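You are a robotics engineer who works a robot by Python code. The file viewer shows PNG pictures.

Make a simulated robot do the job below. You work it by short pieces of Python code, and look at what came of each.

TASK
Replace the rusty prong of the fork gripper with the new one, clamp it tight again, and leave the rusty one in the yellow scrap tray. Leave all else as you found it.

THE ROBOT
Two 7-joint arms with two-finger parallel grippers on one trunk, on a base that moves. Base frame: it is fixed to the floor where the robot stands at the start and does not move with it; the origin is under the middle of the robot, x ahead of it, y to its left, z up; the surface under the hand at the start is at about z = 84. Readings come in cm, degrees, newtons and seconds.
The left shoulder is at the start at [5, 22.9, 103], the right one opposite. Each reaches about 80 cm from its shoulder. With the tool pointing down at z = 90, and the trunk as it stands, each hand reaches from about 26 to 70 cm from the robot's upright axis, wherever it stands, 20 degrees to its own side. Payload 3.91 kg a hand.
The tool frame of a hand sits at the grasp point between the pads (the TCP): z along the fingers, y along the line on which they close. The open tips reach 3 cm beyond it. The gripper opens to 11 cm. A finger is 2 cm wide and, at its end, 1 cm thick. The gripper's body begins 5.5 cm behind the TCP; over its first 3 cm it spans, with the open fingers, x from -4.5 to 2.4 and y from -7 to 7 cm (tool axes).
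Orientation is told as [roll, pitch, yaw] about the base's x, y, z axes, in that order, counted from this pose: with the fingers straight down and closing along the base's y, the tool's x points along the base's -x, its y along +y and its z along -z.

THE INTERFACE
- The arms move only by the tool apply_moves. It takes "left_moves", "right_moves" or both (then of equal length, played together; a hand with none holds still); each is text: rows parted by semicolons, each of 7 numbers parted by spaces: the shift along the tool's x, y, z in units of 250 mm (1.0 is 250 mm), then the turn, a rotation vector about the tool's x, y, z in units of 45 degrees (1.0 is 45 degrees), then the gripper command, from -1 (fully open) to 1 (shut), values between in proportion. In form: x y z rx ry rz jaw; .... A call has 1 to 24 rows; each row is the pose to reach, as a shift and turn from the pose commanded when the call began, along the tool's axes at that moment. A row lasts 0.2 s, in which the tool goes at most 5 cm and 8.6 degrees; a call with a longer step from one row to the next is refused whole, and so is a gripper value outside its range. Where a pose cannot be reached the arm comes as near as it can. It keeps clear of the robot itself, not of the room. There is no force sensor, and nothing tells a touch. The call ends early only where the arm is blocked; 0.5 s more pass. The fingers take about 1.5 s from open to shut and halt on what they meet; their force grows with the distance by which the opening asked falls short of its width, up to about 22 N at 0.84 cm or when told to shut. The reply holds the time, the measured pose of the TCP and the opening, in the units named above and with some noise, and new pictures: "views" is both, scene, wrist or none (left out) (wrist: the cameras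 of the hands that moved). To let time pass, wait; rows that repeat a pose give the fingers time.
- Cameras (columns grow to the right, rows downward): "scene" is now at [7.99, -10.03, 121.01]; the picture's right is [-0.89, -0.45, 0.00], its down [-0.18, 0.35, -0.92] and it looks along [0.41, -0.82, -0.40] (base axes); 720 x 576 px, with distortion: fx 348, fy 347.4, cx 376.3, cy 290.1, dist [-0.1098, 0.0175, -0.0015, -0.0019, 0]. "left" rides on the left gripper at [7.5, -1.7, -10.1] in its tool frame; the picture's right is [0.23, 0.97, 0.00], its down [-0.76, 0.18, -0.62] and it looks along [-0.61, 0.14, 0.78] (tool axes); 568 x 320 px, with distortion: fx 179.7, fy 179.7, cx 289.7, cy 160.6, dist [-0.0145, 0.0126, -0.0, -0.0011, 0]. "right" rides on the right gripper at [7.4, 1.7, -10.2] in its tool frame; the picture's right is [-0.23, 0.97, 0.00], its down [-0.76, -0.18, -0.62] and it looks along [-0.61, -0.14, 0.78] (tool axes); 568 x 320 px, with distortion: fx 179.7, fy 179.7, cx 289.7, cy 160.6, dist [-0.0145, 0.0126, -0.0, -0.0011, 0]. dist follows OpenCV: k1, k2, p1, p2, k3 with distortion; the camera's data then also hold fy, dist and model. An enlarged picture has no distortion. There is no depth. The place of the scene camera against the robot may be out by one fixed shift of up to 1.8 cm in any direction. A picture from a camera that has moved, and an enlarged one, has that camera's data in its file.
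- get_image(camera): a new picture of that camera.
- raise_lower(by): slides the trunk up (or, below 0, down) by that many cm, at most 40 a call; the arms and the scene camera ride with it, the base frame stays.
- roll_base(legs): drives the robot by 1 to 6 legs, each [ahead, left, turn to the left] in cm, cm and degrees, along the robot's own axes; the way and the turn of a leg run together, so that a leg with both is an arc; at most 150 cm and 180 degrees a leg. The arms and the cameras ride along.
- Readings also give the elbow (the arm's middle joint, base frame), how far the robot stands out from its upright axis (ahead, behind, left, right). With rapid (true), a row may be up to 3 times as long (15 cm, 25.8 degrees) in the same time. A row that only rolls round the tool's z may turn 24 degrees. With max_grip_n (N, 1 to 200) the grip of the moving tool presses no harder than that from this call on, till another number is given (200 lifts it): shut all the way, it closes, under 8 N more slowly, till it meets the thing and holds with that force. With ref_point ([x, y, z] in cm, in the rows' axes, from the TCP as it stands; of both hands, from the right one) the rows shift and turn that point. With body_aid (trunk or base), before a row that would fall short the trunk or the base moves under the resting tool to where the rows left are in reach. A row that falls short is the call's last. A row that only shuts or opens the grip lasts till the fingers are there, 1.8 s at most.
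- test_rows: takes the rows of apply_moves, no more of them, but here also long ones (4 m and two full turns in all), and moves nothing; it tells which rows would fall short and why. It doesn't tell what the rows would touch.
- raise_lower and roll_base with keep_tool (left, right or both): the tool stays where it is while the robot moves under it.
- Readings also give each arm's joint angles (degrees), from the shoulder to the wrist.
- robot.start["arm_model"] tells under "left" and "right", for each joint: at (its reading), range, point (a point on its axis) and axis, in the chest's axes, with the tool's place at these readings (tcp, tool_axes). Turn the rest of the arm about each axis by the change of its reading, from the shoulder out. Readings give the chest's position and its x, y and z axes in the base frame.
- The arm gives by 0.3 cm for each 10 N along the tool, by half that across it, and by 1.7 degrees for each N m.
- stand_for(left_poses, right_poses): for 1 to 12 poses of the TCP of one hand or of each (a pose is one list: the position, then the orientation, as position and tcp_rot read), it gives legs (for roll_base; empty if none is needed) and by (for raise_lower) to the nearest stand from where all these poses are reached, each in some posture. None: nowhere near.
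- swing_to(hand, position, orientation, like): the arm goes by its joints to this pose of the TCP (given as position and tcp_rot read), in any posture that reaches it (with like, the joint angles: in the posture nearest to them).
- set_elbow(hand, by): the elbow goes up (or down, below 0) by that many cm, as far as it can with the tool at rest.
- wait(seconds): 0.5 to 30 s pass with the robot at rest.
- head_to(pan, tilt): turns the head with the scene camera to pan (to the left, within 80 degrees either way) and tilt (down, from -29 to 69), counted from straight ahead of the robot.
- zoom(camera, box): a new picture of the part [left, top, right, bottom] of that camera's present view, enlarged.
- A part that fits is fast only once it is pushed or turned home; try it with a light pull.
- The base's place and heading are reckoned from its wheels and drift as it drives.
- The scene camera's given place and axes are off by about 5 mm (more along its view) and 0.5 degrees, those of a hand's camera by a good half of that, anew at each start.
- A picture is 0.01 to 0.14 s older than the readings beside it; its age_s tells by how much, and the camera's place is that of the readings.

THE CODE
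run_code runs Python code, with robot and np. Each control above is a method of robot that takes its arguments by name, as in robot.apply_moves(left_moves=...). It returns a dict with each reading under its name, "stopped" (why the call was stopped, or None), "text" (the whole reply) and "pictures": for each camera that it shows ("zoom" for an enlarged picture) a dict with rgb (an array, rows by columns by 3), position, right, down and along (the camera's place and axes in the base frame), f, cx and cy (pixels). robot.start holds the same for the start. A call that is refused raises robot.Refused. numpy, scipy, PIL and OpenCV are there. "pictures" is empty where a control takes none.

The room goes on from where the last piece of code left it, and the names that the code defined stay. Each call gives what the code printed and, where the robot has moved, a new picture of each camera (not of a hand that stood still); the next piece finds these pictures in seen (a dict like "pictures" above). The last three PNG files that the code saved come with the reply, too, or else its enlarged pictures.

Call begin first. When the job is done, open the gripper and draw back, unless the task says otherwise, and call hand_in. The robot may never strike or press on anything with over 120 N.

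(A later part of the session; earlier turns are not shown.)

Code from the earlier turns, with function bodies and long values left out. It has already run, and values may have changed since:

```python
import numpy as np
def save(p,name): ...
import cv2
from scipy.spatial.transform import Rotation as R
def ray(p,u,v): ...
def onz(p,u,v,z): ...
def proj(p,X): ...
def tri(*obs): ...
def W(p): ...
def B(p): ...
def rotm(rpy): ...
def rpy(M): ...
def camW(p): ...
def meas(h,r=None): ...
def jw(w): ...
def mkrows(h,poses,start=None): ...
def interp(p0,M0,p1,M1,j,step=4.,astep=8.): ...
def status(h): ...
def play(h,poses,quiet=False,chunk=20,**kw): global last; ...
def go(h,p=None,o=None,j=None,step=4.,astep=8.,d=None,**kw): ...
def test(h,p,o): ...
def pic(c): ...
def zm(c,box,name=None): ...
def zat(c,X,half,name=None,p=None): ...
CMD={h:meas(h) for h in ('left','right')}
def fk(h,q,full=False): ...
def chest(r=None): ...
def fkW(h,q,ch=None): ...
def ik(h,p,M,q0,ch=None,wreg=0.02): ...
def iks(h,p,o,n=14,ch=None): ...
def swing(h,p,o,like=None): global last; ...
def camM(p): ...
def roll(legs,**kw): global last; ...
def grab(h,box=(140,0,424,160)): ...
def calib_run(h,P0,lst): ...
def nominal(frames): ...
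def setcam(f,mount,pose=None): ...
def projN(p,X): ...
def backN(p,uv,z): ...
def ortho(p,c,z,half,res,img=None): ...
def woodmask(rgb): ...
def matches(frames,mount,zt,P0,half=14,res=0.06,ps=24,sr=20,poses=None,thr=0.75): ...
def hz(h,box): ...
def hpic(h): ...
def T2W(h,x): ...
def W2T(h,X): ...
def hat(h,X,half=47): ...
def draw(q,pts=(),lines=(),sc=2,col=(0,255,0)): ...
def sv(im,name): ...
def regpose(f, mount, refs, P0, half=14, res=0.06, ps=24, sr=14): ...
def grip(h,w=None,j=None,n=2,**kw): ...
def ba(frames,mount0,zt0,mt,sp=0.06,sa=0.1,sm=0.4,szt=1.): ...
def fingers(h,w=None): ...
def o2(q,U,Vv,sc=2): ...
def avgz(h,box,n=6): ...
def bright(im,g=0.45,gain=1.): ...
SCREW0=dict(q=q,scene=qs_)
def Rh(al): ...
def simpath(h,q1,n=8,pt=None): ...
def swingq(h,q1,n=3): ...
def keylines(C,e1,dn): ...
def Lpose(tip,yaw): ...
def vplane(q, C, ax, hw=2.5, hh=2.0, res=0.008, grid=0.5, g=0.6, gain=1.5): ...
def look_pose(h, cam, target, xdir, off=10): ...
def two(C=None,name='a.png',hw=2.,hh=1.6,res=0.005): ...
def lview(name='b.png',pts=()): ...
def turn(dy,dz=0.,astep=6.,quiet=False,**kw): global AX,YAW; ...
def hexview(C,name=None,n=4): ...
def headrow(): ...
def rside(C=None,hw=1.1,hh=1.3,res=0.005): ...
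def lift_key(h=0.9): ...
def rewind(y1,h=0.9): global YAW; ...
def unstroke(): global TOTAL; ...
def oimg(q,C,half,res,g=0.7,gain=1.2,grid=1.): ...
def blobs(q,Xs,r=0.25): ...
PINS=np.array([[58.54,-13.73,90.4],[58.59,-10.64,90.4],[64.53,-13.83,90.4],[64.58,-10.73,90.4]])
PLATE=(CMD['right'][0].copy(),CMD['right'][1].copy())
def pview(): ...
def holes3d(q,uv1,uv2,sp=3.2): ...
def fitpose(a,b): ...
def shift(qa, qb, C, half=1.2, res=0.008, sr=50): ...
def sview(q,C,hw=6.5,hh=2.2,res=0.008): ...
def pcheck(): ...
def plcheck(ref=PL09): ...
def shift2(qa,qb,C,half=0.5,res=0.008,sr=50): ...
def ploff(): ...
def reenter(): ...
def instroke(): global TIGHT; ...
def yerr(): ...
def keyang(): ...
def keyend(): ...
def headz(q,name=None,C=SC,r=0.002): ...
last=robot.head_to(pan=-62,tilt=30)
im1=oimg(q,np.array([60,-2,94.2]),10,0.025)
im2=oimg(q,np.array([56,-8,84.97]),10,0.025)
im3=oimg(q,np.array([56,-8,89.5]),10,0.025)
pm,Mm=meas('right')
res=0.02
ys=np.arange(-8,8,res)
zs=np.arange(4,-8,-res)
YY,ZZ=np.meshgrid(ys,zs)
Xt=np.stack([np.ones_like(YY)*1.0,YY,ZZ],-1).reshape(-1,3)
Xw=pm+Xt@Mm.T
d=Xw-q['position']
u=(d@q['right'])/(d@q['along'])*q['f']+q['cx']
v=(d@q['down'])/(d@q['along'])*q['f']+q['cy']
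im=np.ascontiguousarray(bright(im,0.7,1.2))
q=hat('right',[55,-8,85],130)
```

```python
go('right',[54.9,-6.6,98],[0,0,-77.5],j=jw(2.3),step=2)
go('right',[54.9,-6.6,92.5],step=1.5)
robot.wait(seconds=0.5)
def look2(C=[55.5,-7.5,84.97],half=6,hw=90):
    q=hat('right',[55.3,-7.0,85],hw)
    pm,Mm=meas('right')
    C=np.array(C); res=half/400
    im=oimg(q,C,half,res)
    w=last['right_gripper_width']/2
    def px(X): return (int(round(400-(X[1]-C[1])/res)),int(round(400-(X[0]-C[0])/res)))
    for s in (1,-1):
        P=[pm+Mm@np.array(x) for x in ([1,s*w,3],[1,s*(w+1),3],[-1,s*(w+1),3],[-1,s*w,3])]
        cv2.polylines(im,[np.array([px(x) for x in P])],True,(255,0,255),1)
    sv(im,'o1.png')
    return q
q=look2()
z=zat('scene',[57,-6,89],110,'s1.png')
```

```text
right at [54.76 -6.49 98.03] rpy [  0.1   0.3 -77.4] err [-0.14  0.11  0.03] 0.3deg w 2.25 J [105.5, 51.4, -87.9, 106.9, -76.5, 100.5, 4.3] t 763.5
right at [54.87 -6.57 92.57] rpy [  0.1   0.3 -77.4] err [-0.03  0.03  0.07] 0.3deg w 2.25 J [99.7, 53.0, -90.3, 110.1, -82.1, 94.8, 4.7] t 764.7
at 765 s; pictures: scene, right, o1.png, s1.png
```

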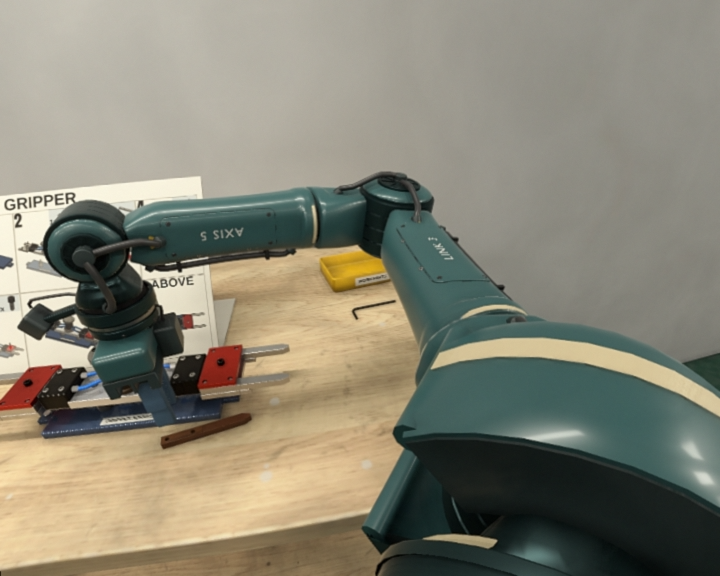

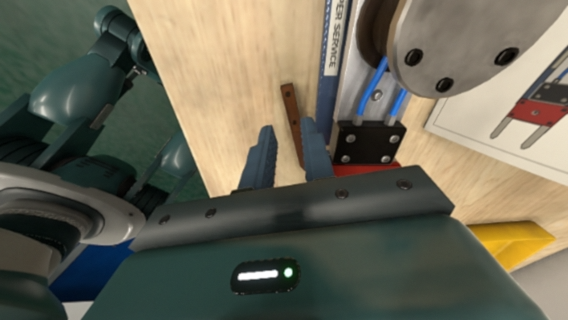

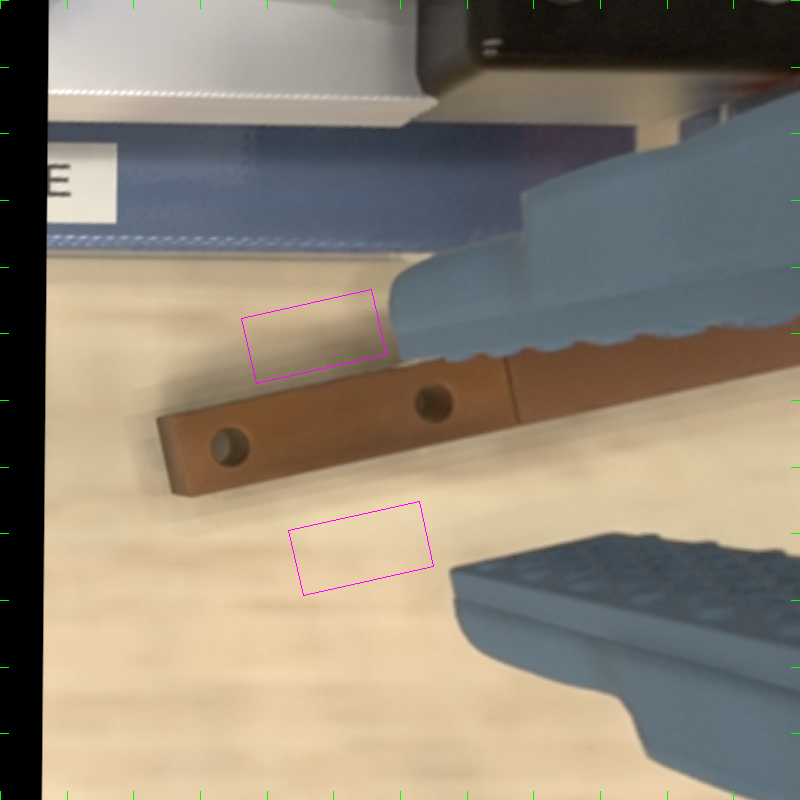

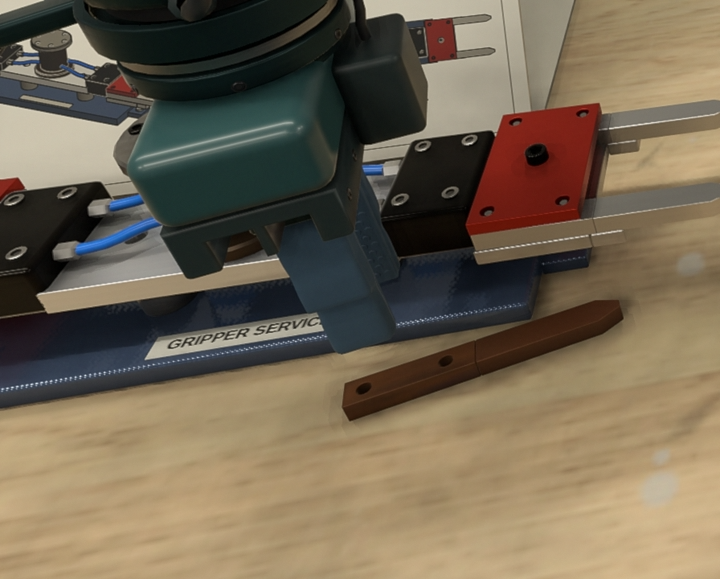

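```python
go('right',[55.15,-6.5,92.0],step=1)
go('right',[55.15,-6.5,89.2],step=0.8)
robot.wait(seconds=0.5)
q=look2()
z=zat('scene',[57,-6,89],110,'s1.png')
```

```text
right at [55.15 -6.41 92.04] rpy [  0.2   0.3 -77.4] err [0.   0.09 0.04] 0.4deg w 2.25 J [99.1, 53.1, -90.6, 109.7, -82.8, 94.3, 4.2] t 765.9
right at [55.1  -6.28 89.33] rpy [  0.1   0.3 -77.4] err [-0.05  0.22  0.13] 0.3deg w 2.25 J [96.0, 53.3, -91.9, 110.4, -85.8, 91.3, 4.4] t 767.2
at 768 s; pictures: scene, right, o1.png, s1.png
```

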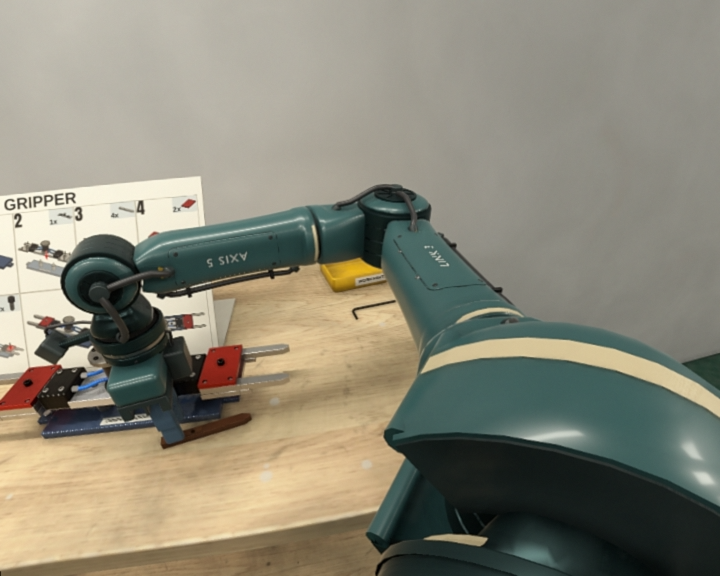

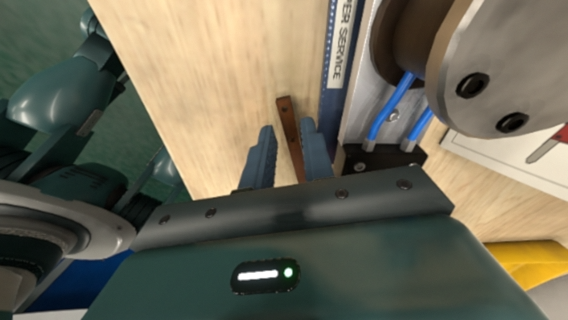

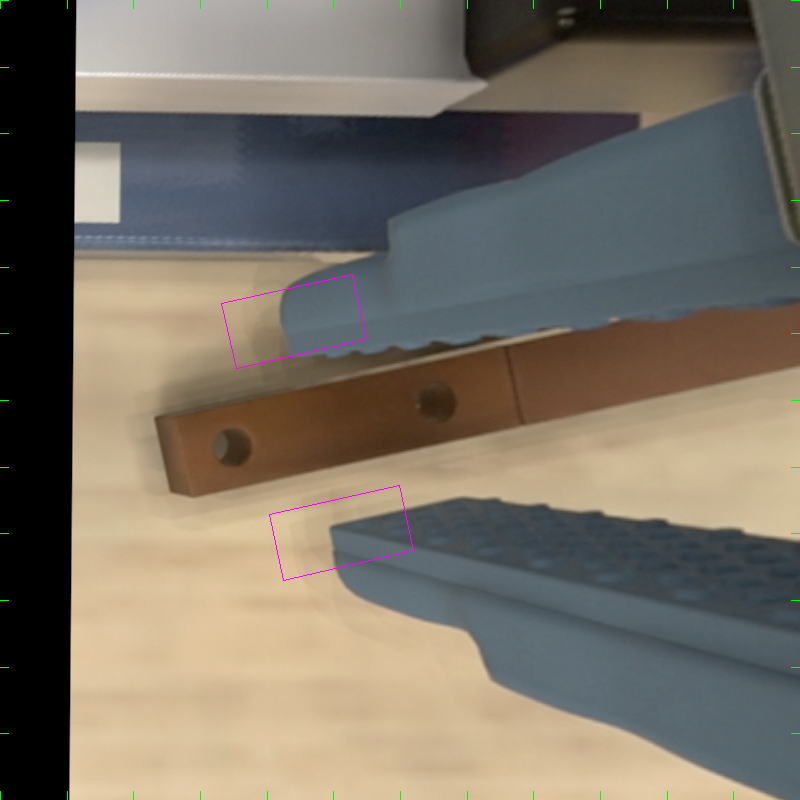

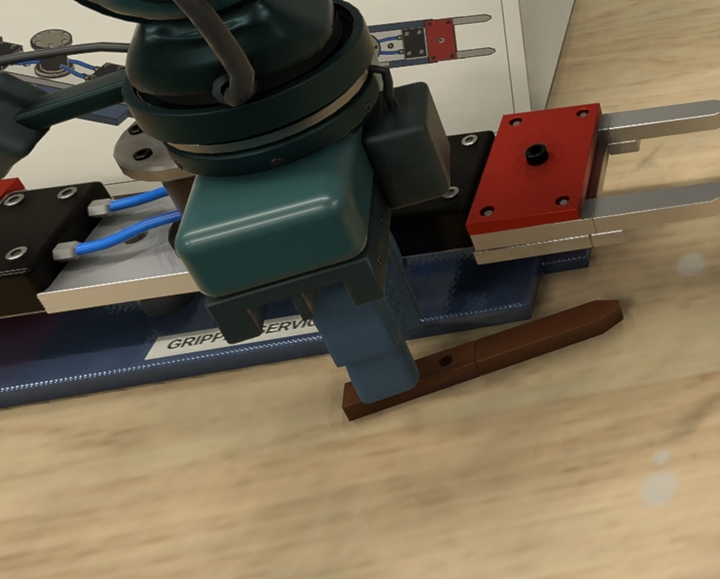

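```python
go('right',[55.15,-6.7,87.25],step=0.6)
robot.wait(seconds=0.5)
q=look2()
z=zat('scene',[57,-6,89],110,'s1.png')
```

```text
right at [55.11 -6.51 87.26] rpy [  0.1   0.3 -77.3] err [-0.04  0.19  0.01] 0.4deg w 2.25 J [96.1, 53.5, -95.1, 110.8, -86.8, 88.4, 4.4] t 768.8
at 769 s; pictures: scene, right, o1.png, s1.png
```

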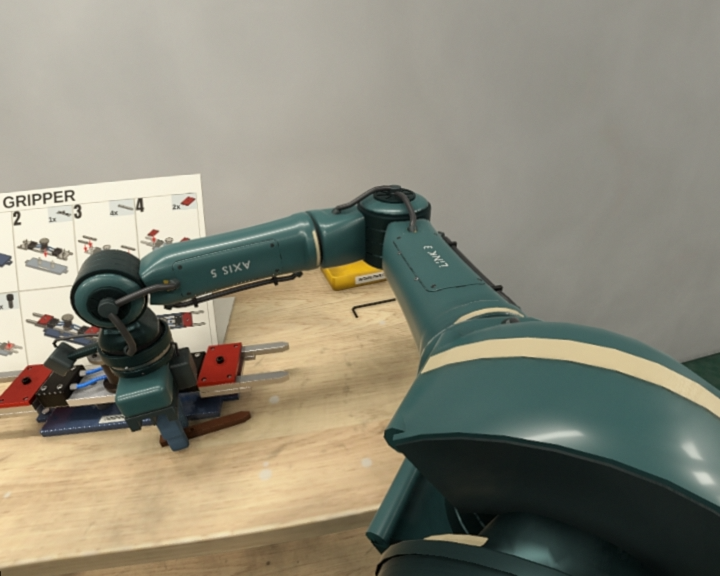

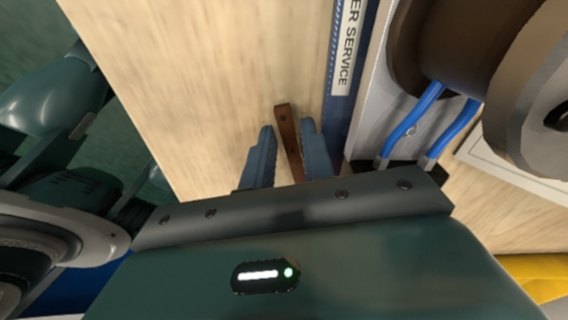

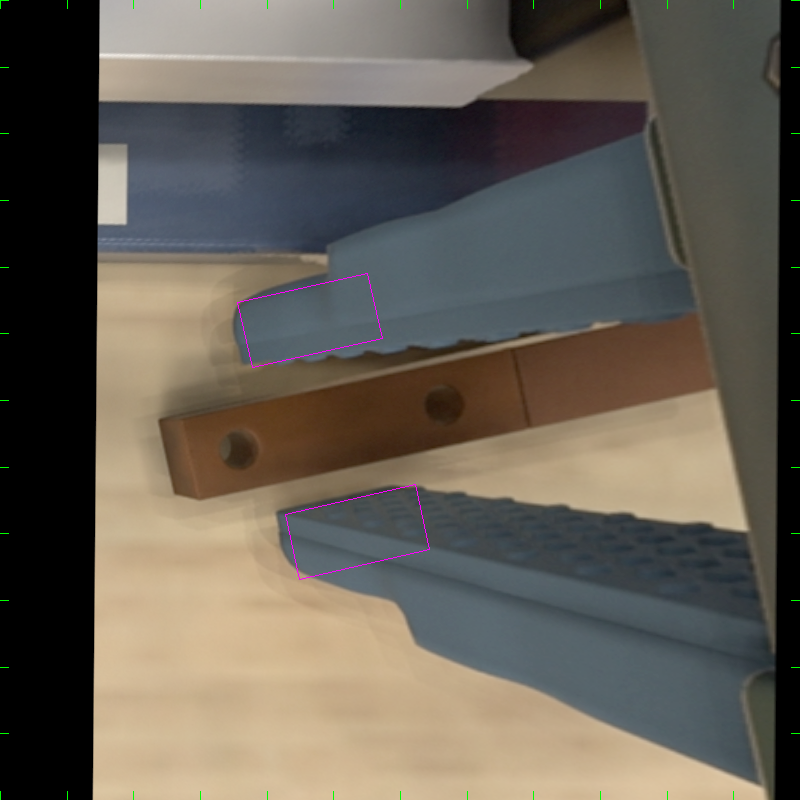

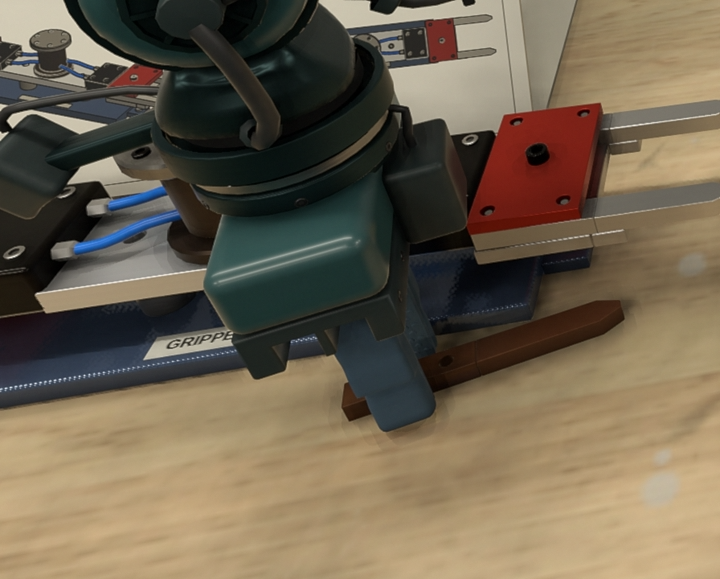

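```python
go('right',[55.2,-6.7,87.2],step=0.6,quiet=True)
grip('right',j=1,n=2,max_grip_n=200)
go('right',d=[0,0,0.4],step=0.4)
go('right',[53.5,-6.9,87.6],step=0.8)
go('right',[49.5,-9,87.6],step=1.2)
q=hat('right',[49.5,-10,85],110)
sv(oimg(q,np.array([50,-11,85.3]),8,0.02),'o1.png')
z=zat('scene',[52,-11,86],110,'s1.png')
```

```text
right at [55.1  -6.45 87.22] rpy [  0.2   0.3 -77.4] err [-0.1   0.25  0.02] 0.4deg w 1.24 J [96.1, 53.6, -95.1, 110.9, -86.8, 88.4, 4.4] t 770.4
right at [55.13 -6.5  87.49] rpy [  0.2   0.3 -77.4] err [-0.07  0.2  -0.11] 0.4deg w 1.24 J [96.4, 53.7, -94.8, 110.9, -86.5, 88.8, 4.4] t 771.0
right at [53.42 -6.76 87.7 ] rpy [  0.2   0.3 -77.4] err [-0.08  0.14  0.1 ] 0.4deg w 1.24 J [96.4, 53.2, -94.6, 113.7, -86.6, 88.7, 7.7] t 771.9
right at [49.31 -9.11 87.66] rpy [  0.2   0.4 -77.4] err [-0.19 -0.11  0.06] 0.5deg w 1.24 J [96.4, 54.7, -93.8, 123.4, -86.4, 89.0, 15.9] t 773.2
at 773 s; pictures: scene, right, o1.png, s1.png
```

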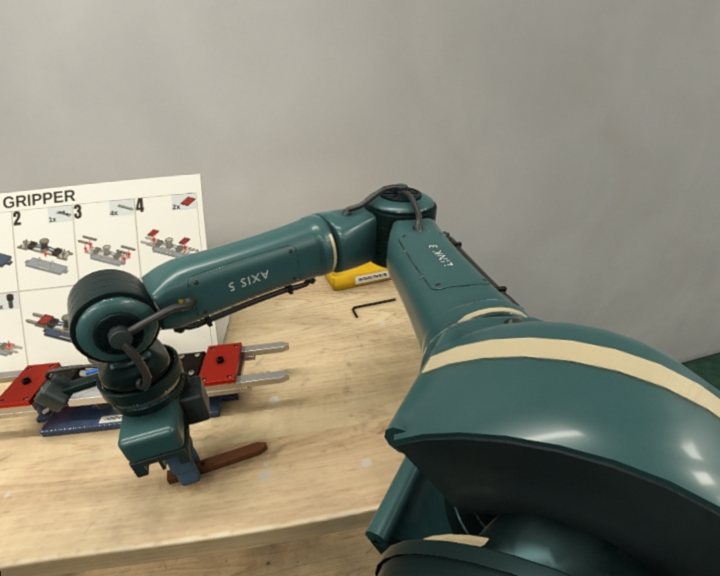

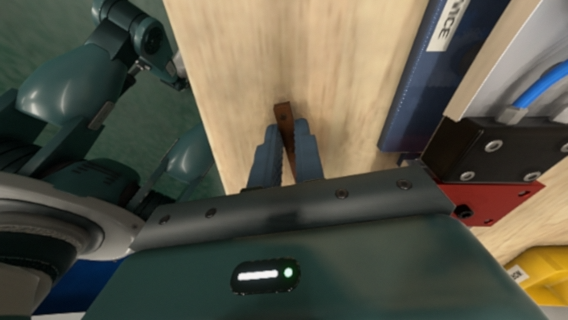

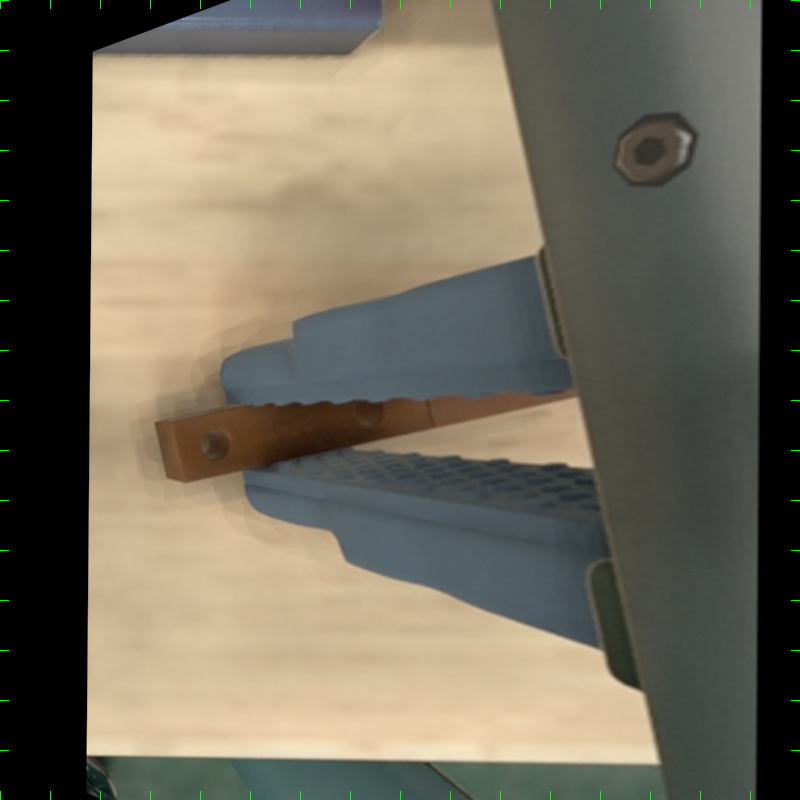

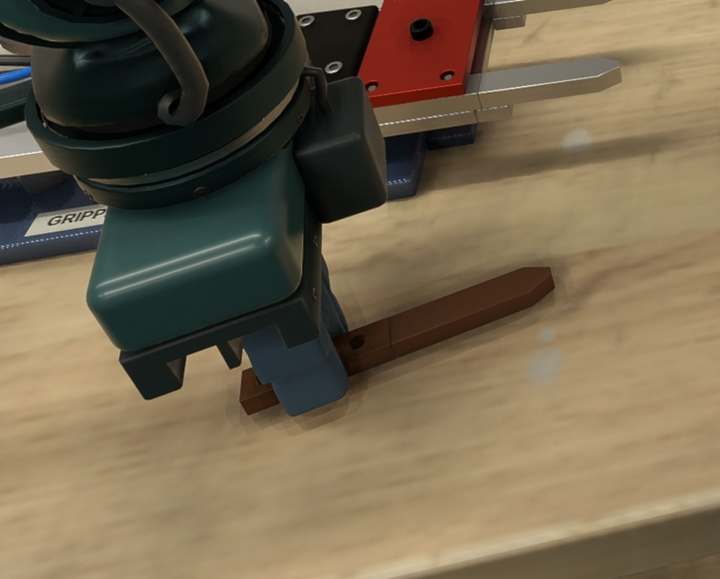

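```python
go('right',[49.5,-9,87.15],step=0.3)
grip('right',2.5,n=2)
M=CMD['right'][1]
go('right',d=-3.2*M[:,0]+np.array([0,0,0.08]),step=1.0)
q=hat('right',[49.5,-11,85],110)
sv(oimg(q,np.array([50,-11,84.97]),8,0.02),'o1.png')
z=zat('scene',[52,-11,86],110,'s1.png')
```

```text
right at [49.4  -8.92 87.25] rpy [  0.1   0.3 -77.4] err [-0.1   0.08  0.1 ] 0.3deg w 1.24 J [95.9, 54.4, -94.1, 123.1, -86.9, 88.6, 15.9] t 773.7
right at [49.61 -8.9  87.14] rpy [  0.1   0.3 -77.4] err [ 0.11  0.1  -0.01] 0.3deg w 2.55 J [95.7, 54.6, -94.1, 123.0, -87.1, 88.5, 15.7] t 774.5
right at [ 50.06 -12.03  87.23] rpy [  0.1   0.3 -77.4] err [-0.13  0.09  0.  ] 0.3deg w 2.55 J [95.8, 61.0, -93.8, 127.6, -87.2, 89.1, 13.9] t 775.8
at 776 s; pictures: scene, right, o1.png, s1.png
```

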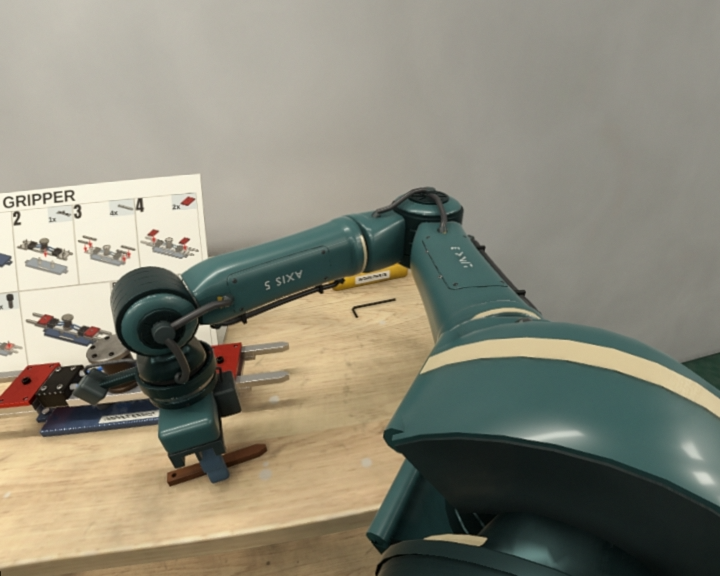

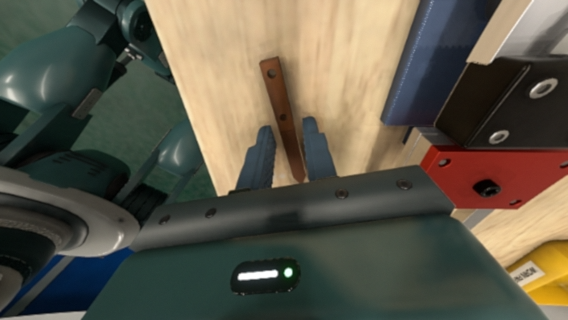

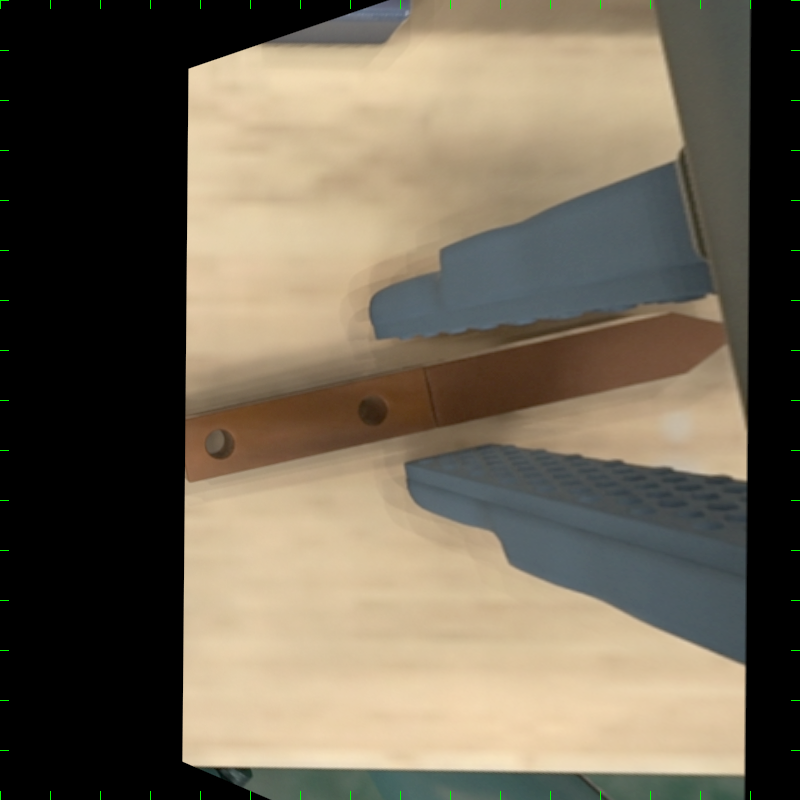

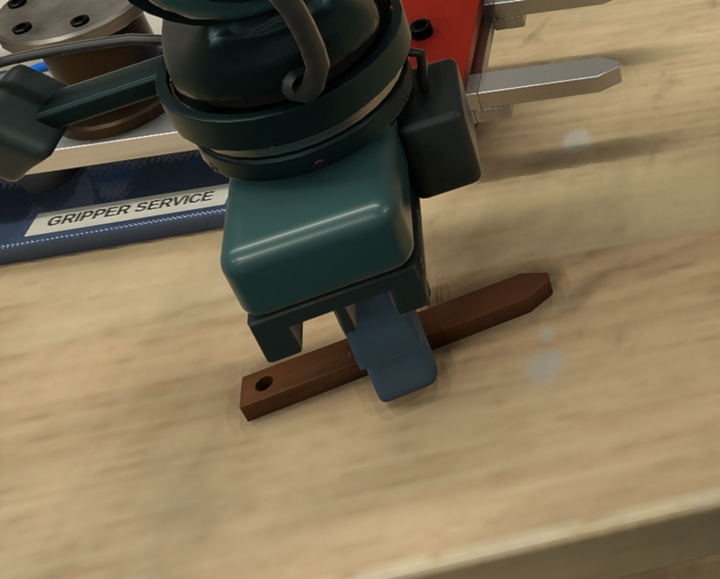

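```python
go('right',d=[0.05,0,-0.03],quiet=True)
grip('right',j=1,n=2)
go('right',d=[0,0,2],step=1)
go('right',[50,-14,98],step=2.5)
z=zat('scene',[50,-14,95],110,'s1.png')
for tl in (0,5,8,12):
    Mt=R.from_euler('y',-tl,degrees=True).as_matrix()@rotm([0,0,-82])
    for p in ([93.5,-37.6,96],[94,-37.6,87.6]):
        qq,e=ik('right',p,Mt,np.array(last['right_joint angles']))
        print(tl,p,np.round(qq),round(e,2))
```

```text
right at [ 50.3  -12.03  87.22] rpy [  0.1   0.3 -77.4] err [0.06 0.09 0.02] 0.3deg w 1.28 J [95.8, 61.0, -93.8, 127.4, -87.2, 89.1, 13.6] t 777.3
right at [ 50.16 -11.89  89.17] rpy [  0.2   0.3 -77.4] err [-0.08  0.23 -0.03] 0.4deg w 1.28 J [97.7, 60.8, -92.9, 127.3, -84.9, 90.6, 13.8] t 778.1
right at [ 50.15 -13.86  97.93] rpy [  0.1   0.3 -77.4] err [ 0.15  0.14 -0.07] 0.3deg w 1.28 J [106.7, 62.3, -84.3, 126.2, -71.5, 101.5, 13.6] t 779.4
0 [93.5, -37.6, 96] [ 105.   54. -100.    8.  -91.   97.  -96.] 1.9
0 [94, -37.6, 87.6] [ 93.  55. -98.   8. -84.  89. -96.] 1.72
5 [93.5, -37.6, 96] [ 105.   55. -100.    8.  -91.   93.  -96.] 0.51
5 [94, -37.6, 87.6] [ 92.  55. -94.   8. -88.  85. -96.] 0.32
8 [93.5, -37.6, 96] [105.  61. -94.  21. -98.  92. -89.] 0.0
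8 [94, -37.6, 87.6] [ 91.  63. -88.  24. -94.  84. -88.] 0.0
12 [93.5, -37.6, 96] [ 105.   68.  -92.   35. -100.   90.  -82.] 0.0
12 [94, -37.6, 87.6] [ 89.  70. -86.  36. -96.  80. -81.] 0.0
at 779 s; pictures: scene, right, s1.png
```

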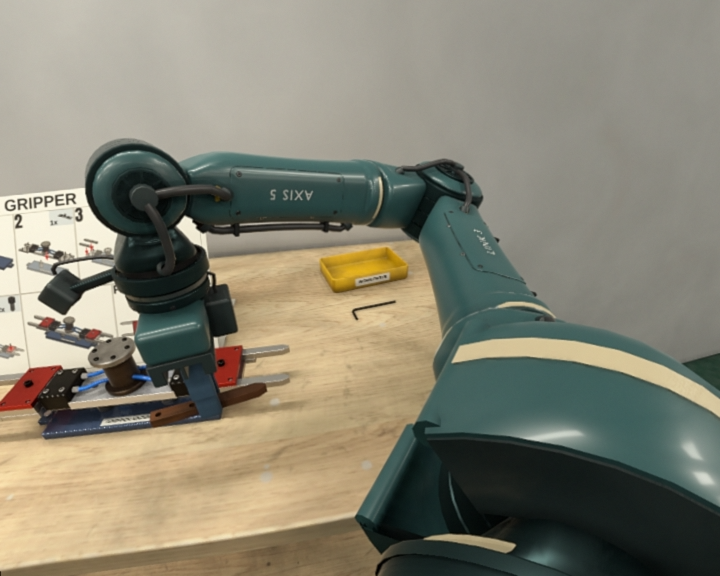

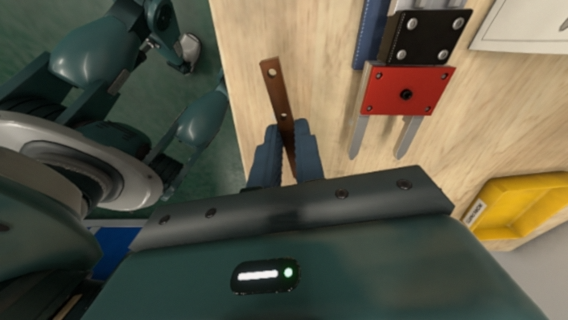

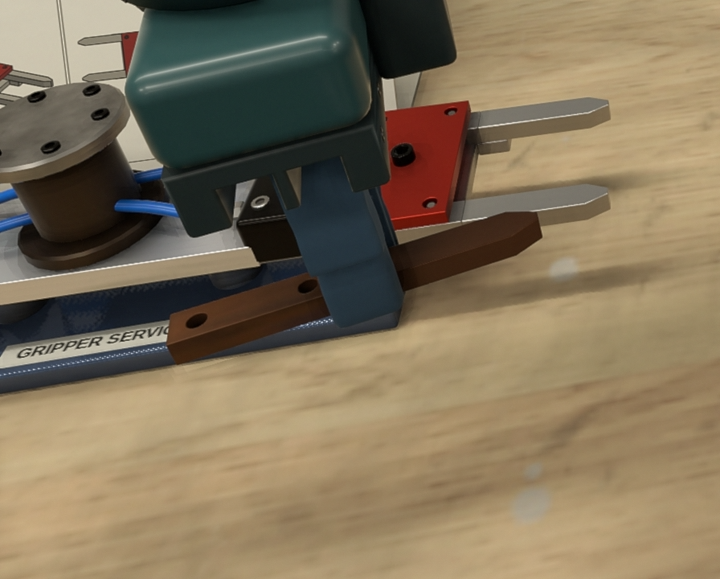

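```python
Mv=rotm([0,0,-82.5]); Mt=Mv@R.from_euler('x',-8,degrees=True).as_matrix()
go('right',[56,-27,99],Mv,step=3)
test('right',[88,-39,97],Mt)
go('right',[75,-37,98.5],Mv,step=3)
go('right',[88,-40,97],Mt,step=3)
q=hat('right',[95,-37,85],200)
qt1=q
sv(oimg(q,np.array([95,-37,87.5]),12,0.03),'o1.png')
sv(oimg(q,np.array([95,-37,84.2]),12,0.03),'o2.png')
z=zat('scene',[94,-38,88],70,'s1.png')
```

```text
right at [ 56.06 -26.95  99.03] rpy [ -0.1   0.3 -82.1] err [0.06 0.05 0.03] 0.5deg w 1.28 J [107.3, 90.8, -78.7, 130.0, -70.7, 111.4, -5.2] t 780.8
every row is in reach
right at [ 75.   -36.84  98.37] rpy [ -0.1   0.1 -82.5] err [ 0.    0.16 -0.13] 0.1deg w 1.28 J [100.3, 93.1, -77.0, 90.4, -90.3, 113.2, -50.5] t 782.9
right at [ 88.02 -39.72  97.11] rpy [  8.3   0.  -82.4] err [0.02 0.28 0.11] 0.3deg w 1.28 J [97.7, 80.6, -75.6, 56.6, -103.7, 101.1, -74.1] t 784.4
at 784 s; pictures: scene, right, o1.png, o2.png, s1.png
```

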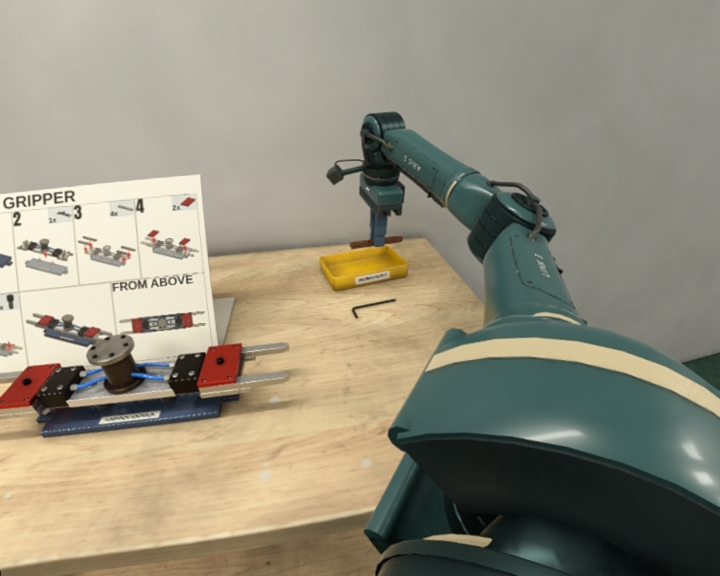

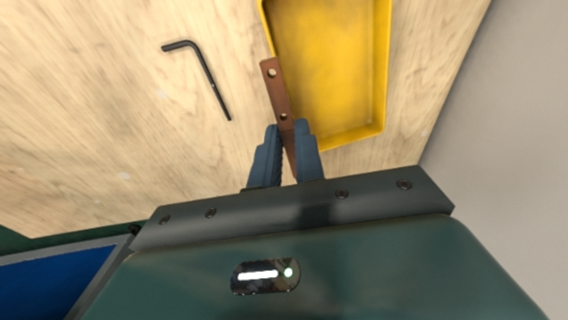

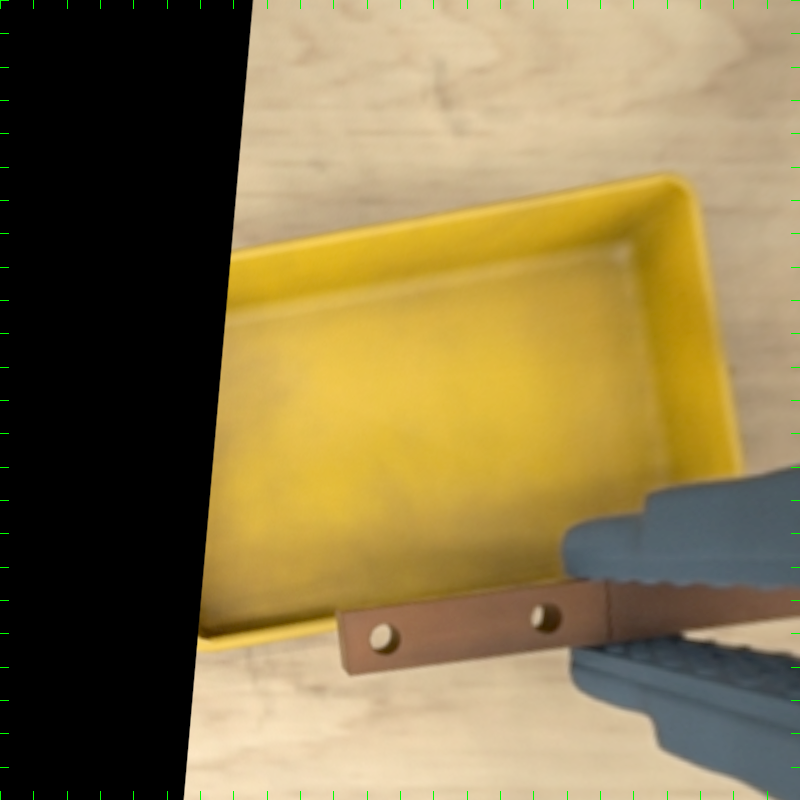

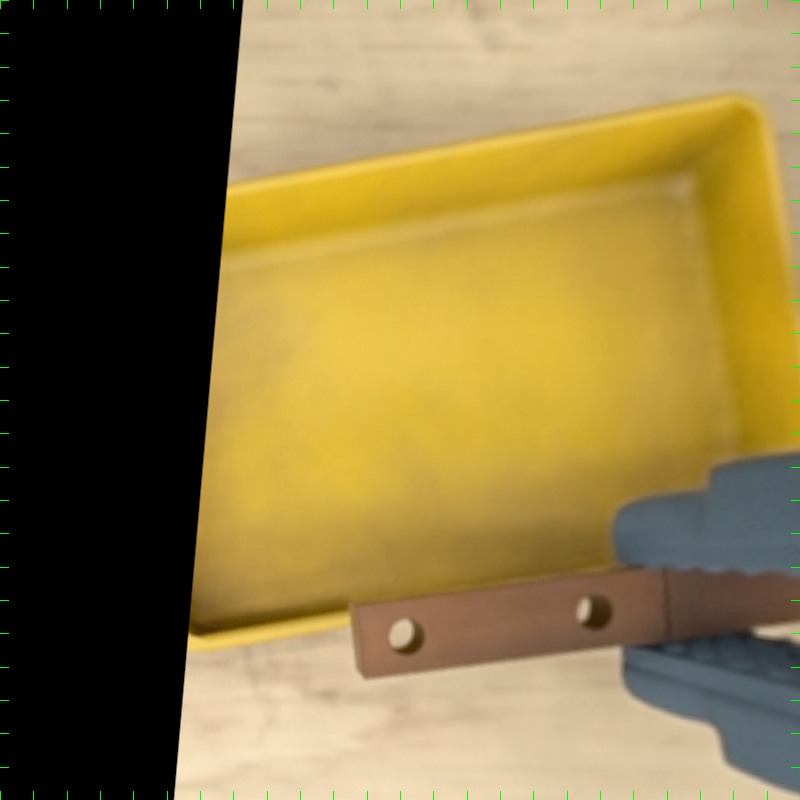

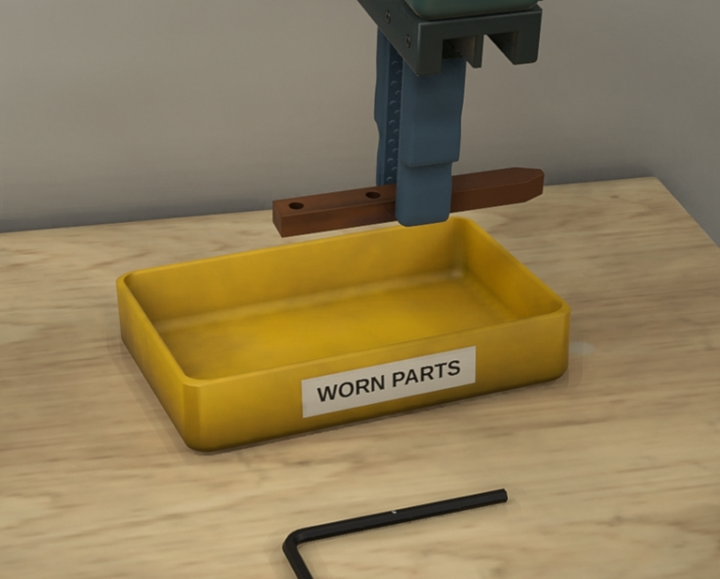

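```python
Mv=rotm([0,0,-80.5]); Mt=Mv@R.from_euler('x',-8,degrees=True).as_matrix()
test('right',[93.4,-38.5,93],Mt)
go('right',[93.4,-38.5,93],Mt,step=2)
q=hat('right',[94,-37,85],160)
sv(oimg(q,np.array([95,-37,87.5]),12,0.03),'o1.png')
z=zat('scene',[94,-38,88],70,'s1.png')
test('right',[93.4,-38.5,87.5],Mt)
```

```text
every row is in reach
right at [ 93.5  -38.28  93.02] rpy [  8.2   0.1 -80.4] err [0.1  0.22 0.02] 0.2deg w 1.28 J [96.1, 64.0, -76.8, 24.2, -105.8, 91.8, -90.6] t 785.6
every row is in reach
at 786 s; pictures: scene, right, o1.png, s1.png
```

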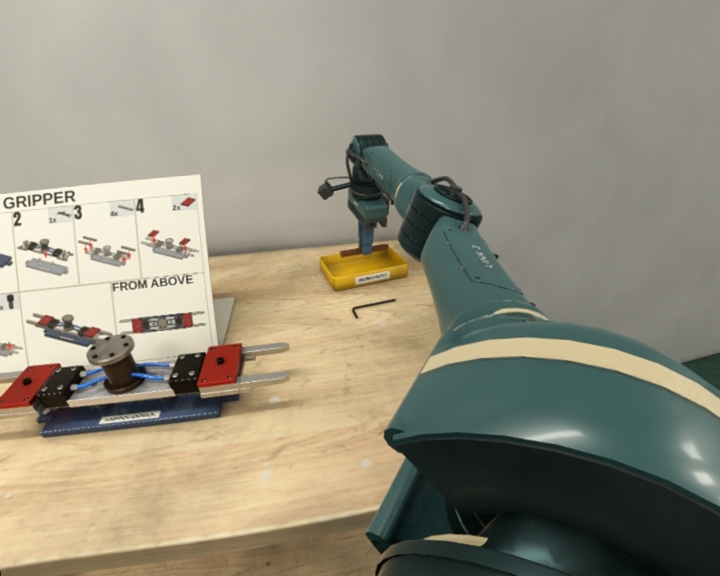

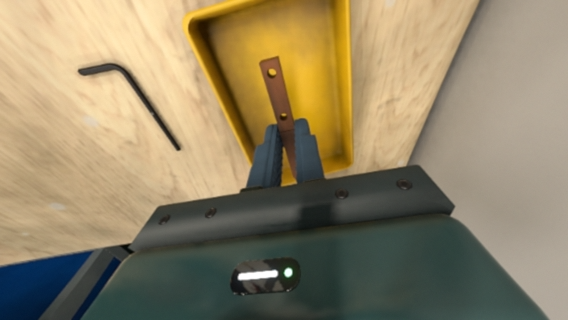

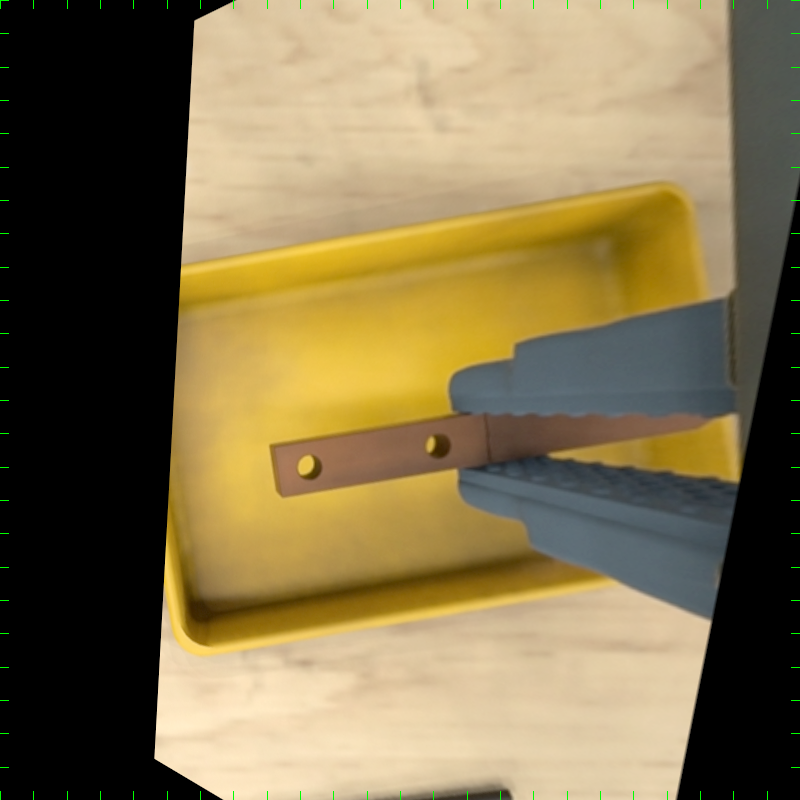

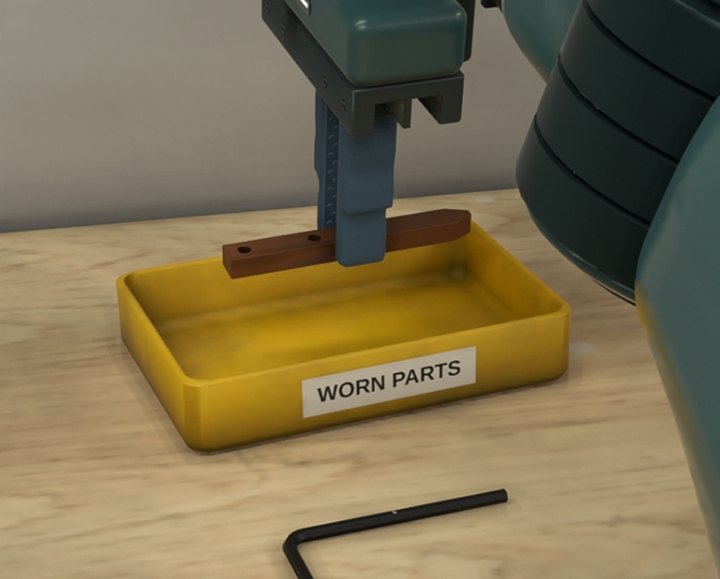

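```python
go('right',[93.4,-38.2,88.6],step=1.2)
go('right',[93.4,-38.2,87.85],step=0.3)
q1=hat('right',[94,-35,85],110)
sv(np.ascontiguousarray(bright(np.clip(q1['rgb'],0,255).astype(np.uint8),0.8,1.0)),'o1.png')
z=zat('scene',[94,-38,87],60,'s1.png')
```

```text
right at [ 93.36 -38.14  88.44] rpy [  8.2   0.2 -80.4] err [-0.04  0.06 -0.16] 0.3deg w 1.28 J [87.5, 67.2, -75.7, 30.4, -101.1, 87.1, -87.0] t 786.9
right at [ 93.44 -38.13  87.67] rpy [  8.2   0.2 -80.5] err [ 0.04  0.07 -0.18] 0.3deg w 1.28 J [86.3, 67.1, -75.6, 30.2, -100.5, 86.1, -87.1] t 787.8
at 788 s; pictures: scene, right, o1.png, s1.png
```

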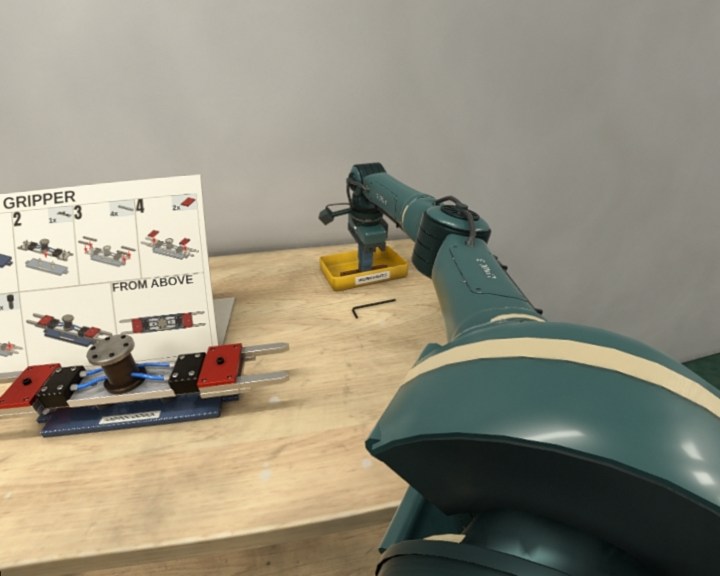

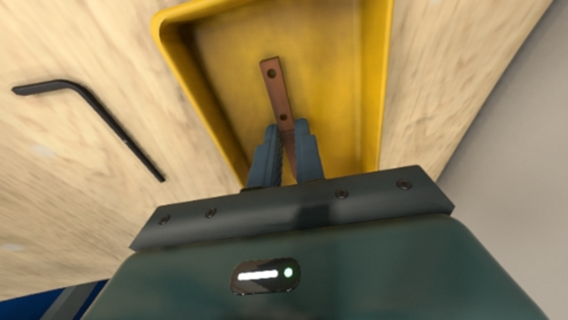

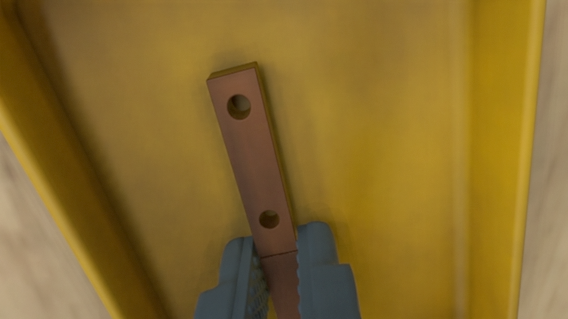

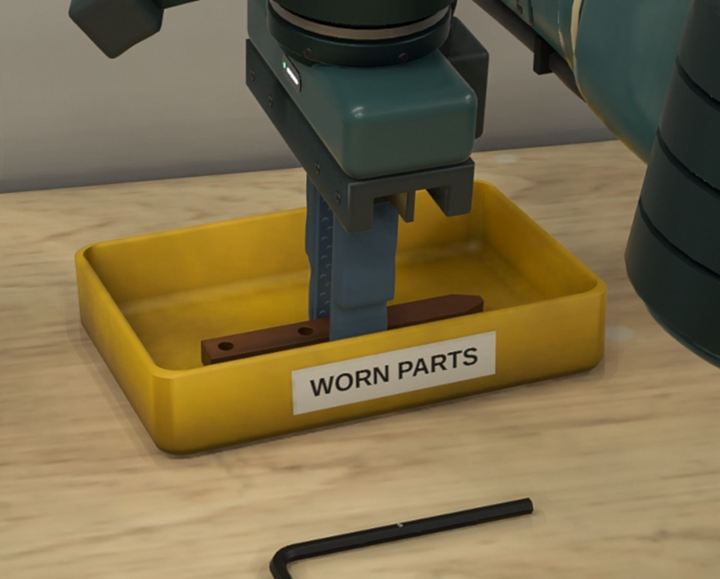

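```python
go('right',d=[0,0,-0.15],step=0.15)
grip('right',2.4,n=3)
q1=hat('right',[94,-35,85],110)
sv(np.ascontiguousarray(bright(np.clip(q1['rgb'],0,255).astype(np.uint8),0.8,1.0)),'o1.png')
go('right',d=-2.0*Mt[:,2],step=0.7)
go('right',[91.5,-38.4,96],step=2)
q=hat('right',[94,-37,85],160)
sv(oimg(q,np.array([95,-37,87.5]),12,0.03),'o2.png')
z=zat('scene',[94,-38,87],60,'s1.png')
```

```text
right at [ 93.28 -38.07  87.68] rpy [  8.3   0.2 -80.6] err [-0.12  0.13 -0.02] 0.4deg w 1.28 J [86.0, 67.5, -75.6, 31.1, -100.3, 85.9, -86.6] t 788.2
right at [ 93.25 -38.07  87.67] rpy [  8.1   0.2 -80.4] err [-0.15  0.13 -0.03] 0.2deg w 2.39 J [86.0, 67.5, -75.6, 31.1, -100.3, 86.0, -86.6] t 789.2
right at [ 93.13 -38.05  89.65] rpy [  8.1   0.2 -80.4] err [ 0.    0.19 -0.03] 0.2deg w 2.39 J [88.9, 68.1, -75.5, 32.4, -102.0, 88.5, -86.1] t 790.3
right at [ 91.7  -38.27  95.97] rpy [  8.4   0.2 -80.5] err [ 0.2   0.13 -0.03] 0.4deg w 2.39 J [97.6, 70.3, -74.9, 38.1, -107.0, 97.4, -83.8] t 791.4
at 791 s; pictures: scene, right, o1.png, o2.png, s1.png
```

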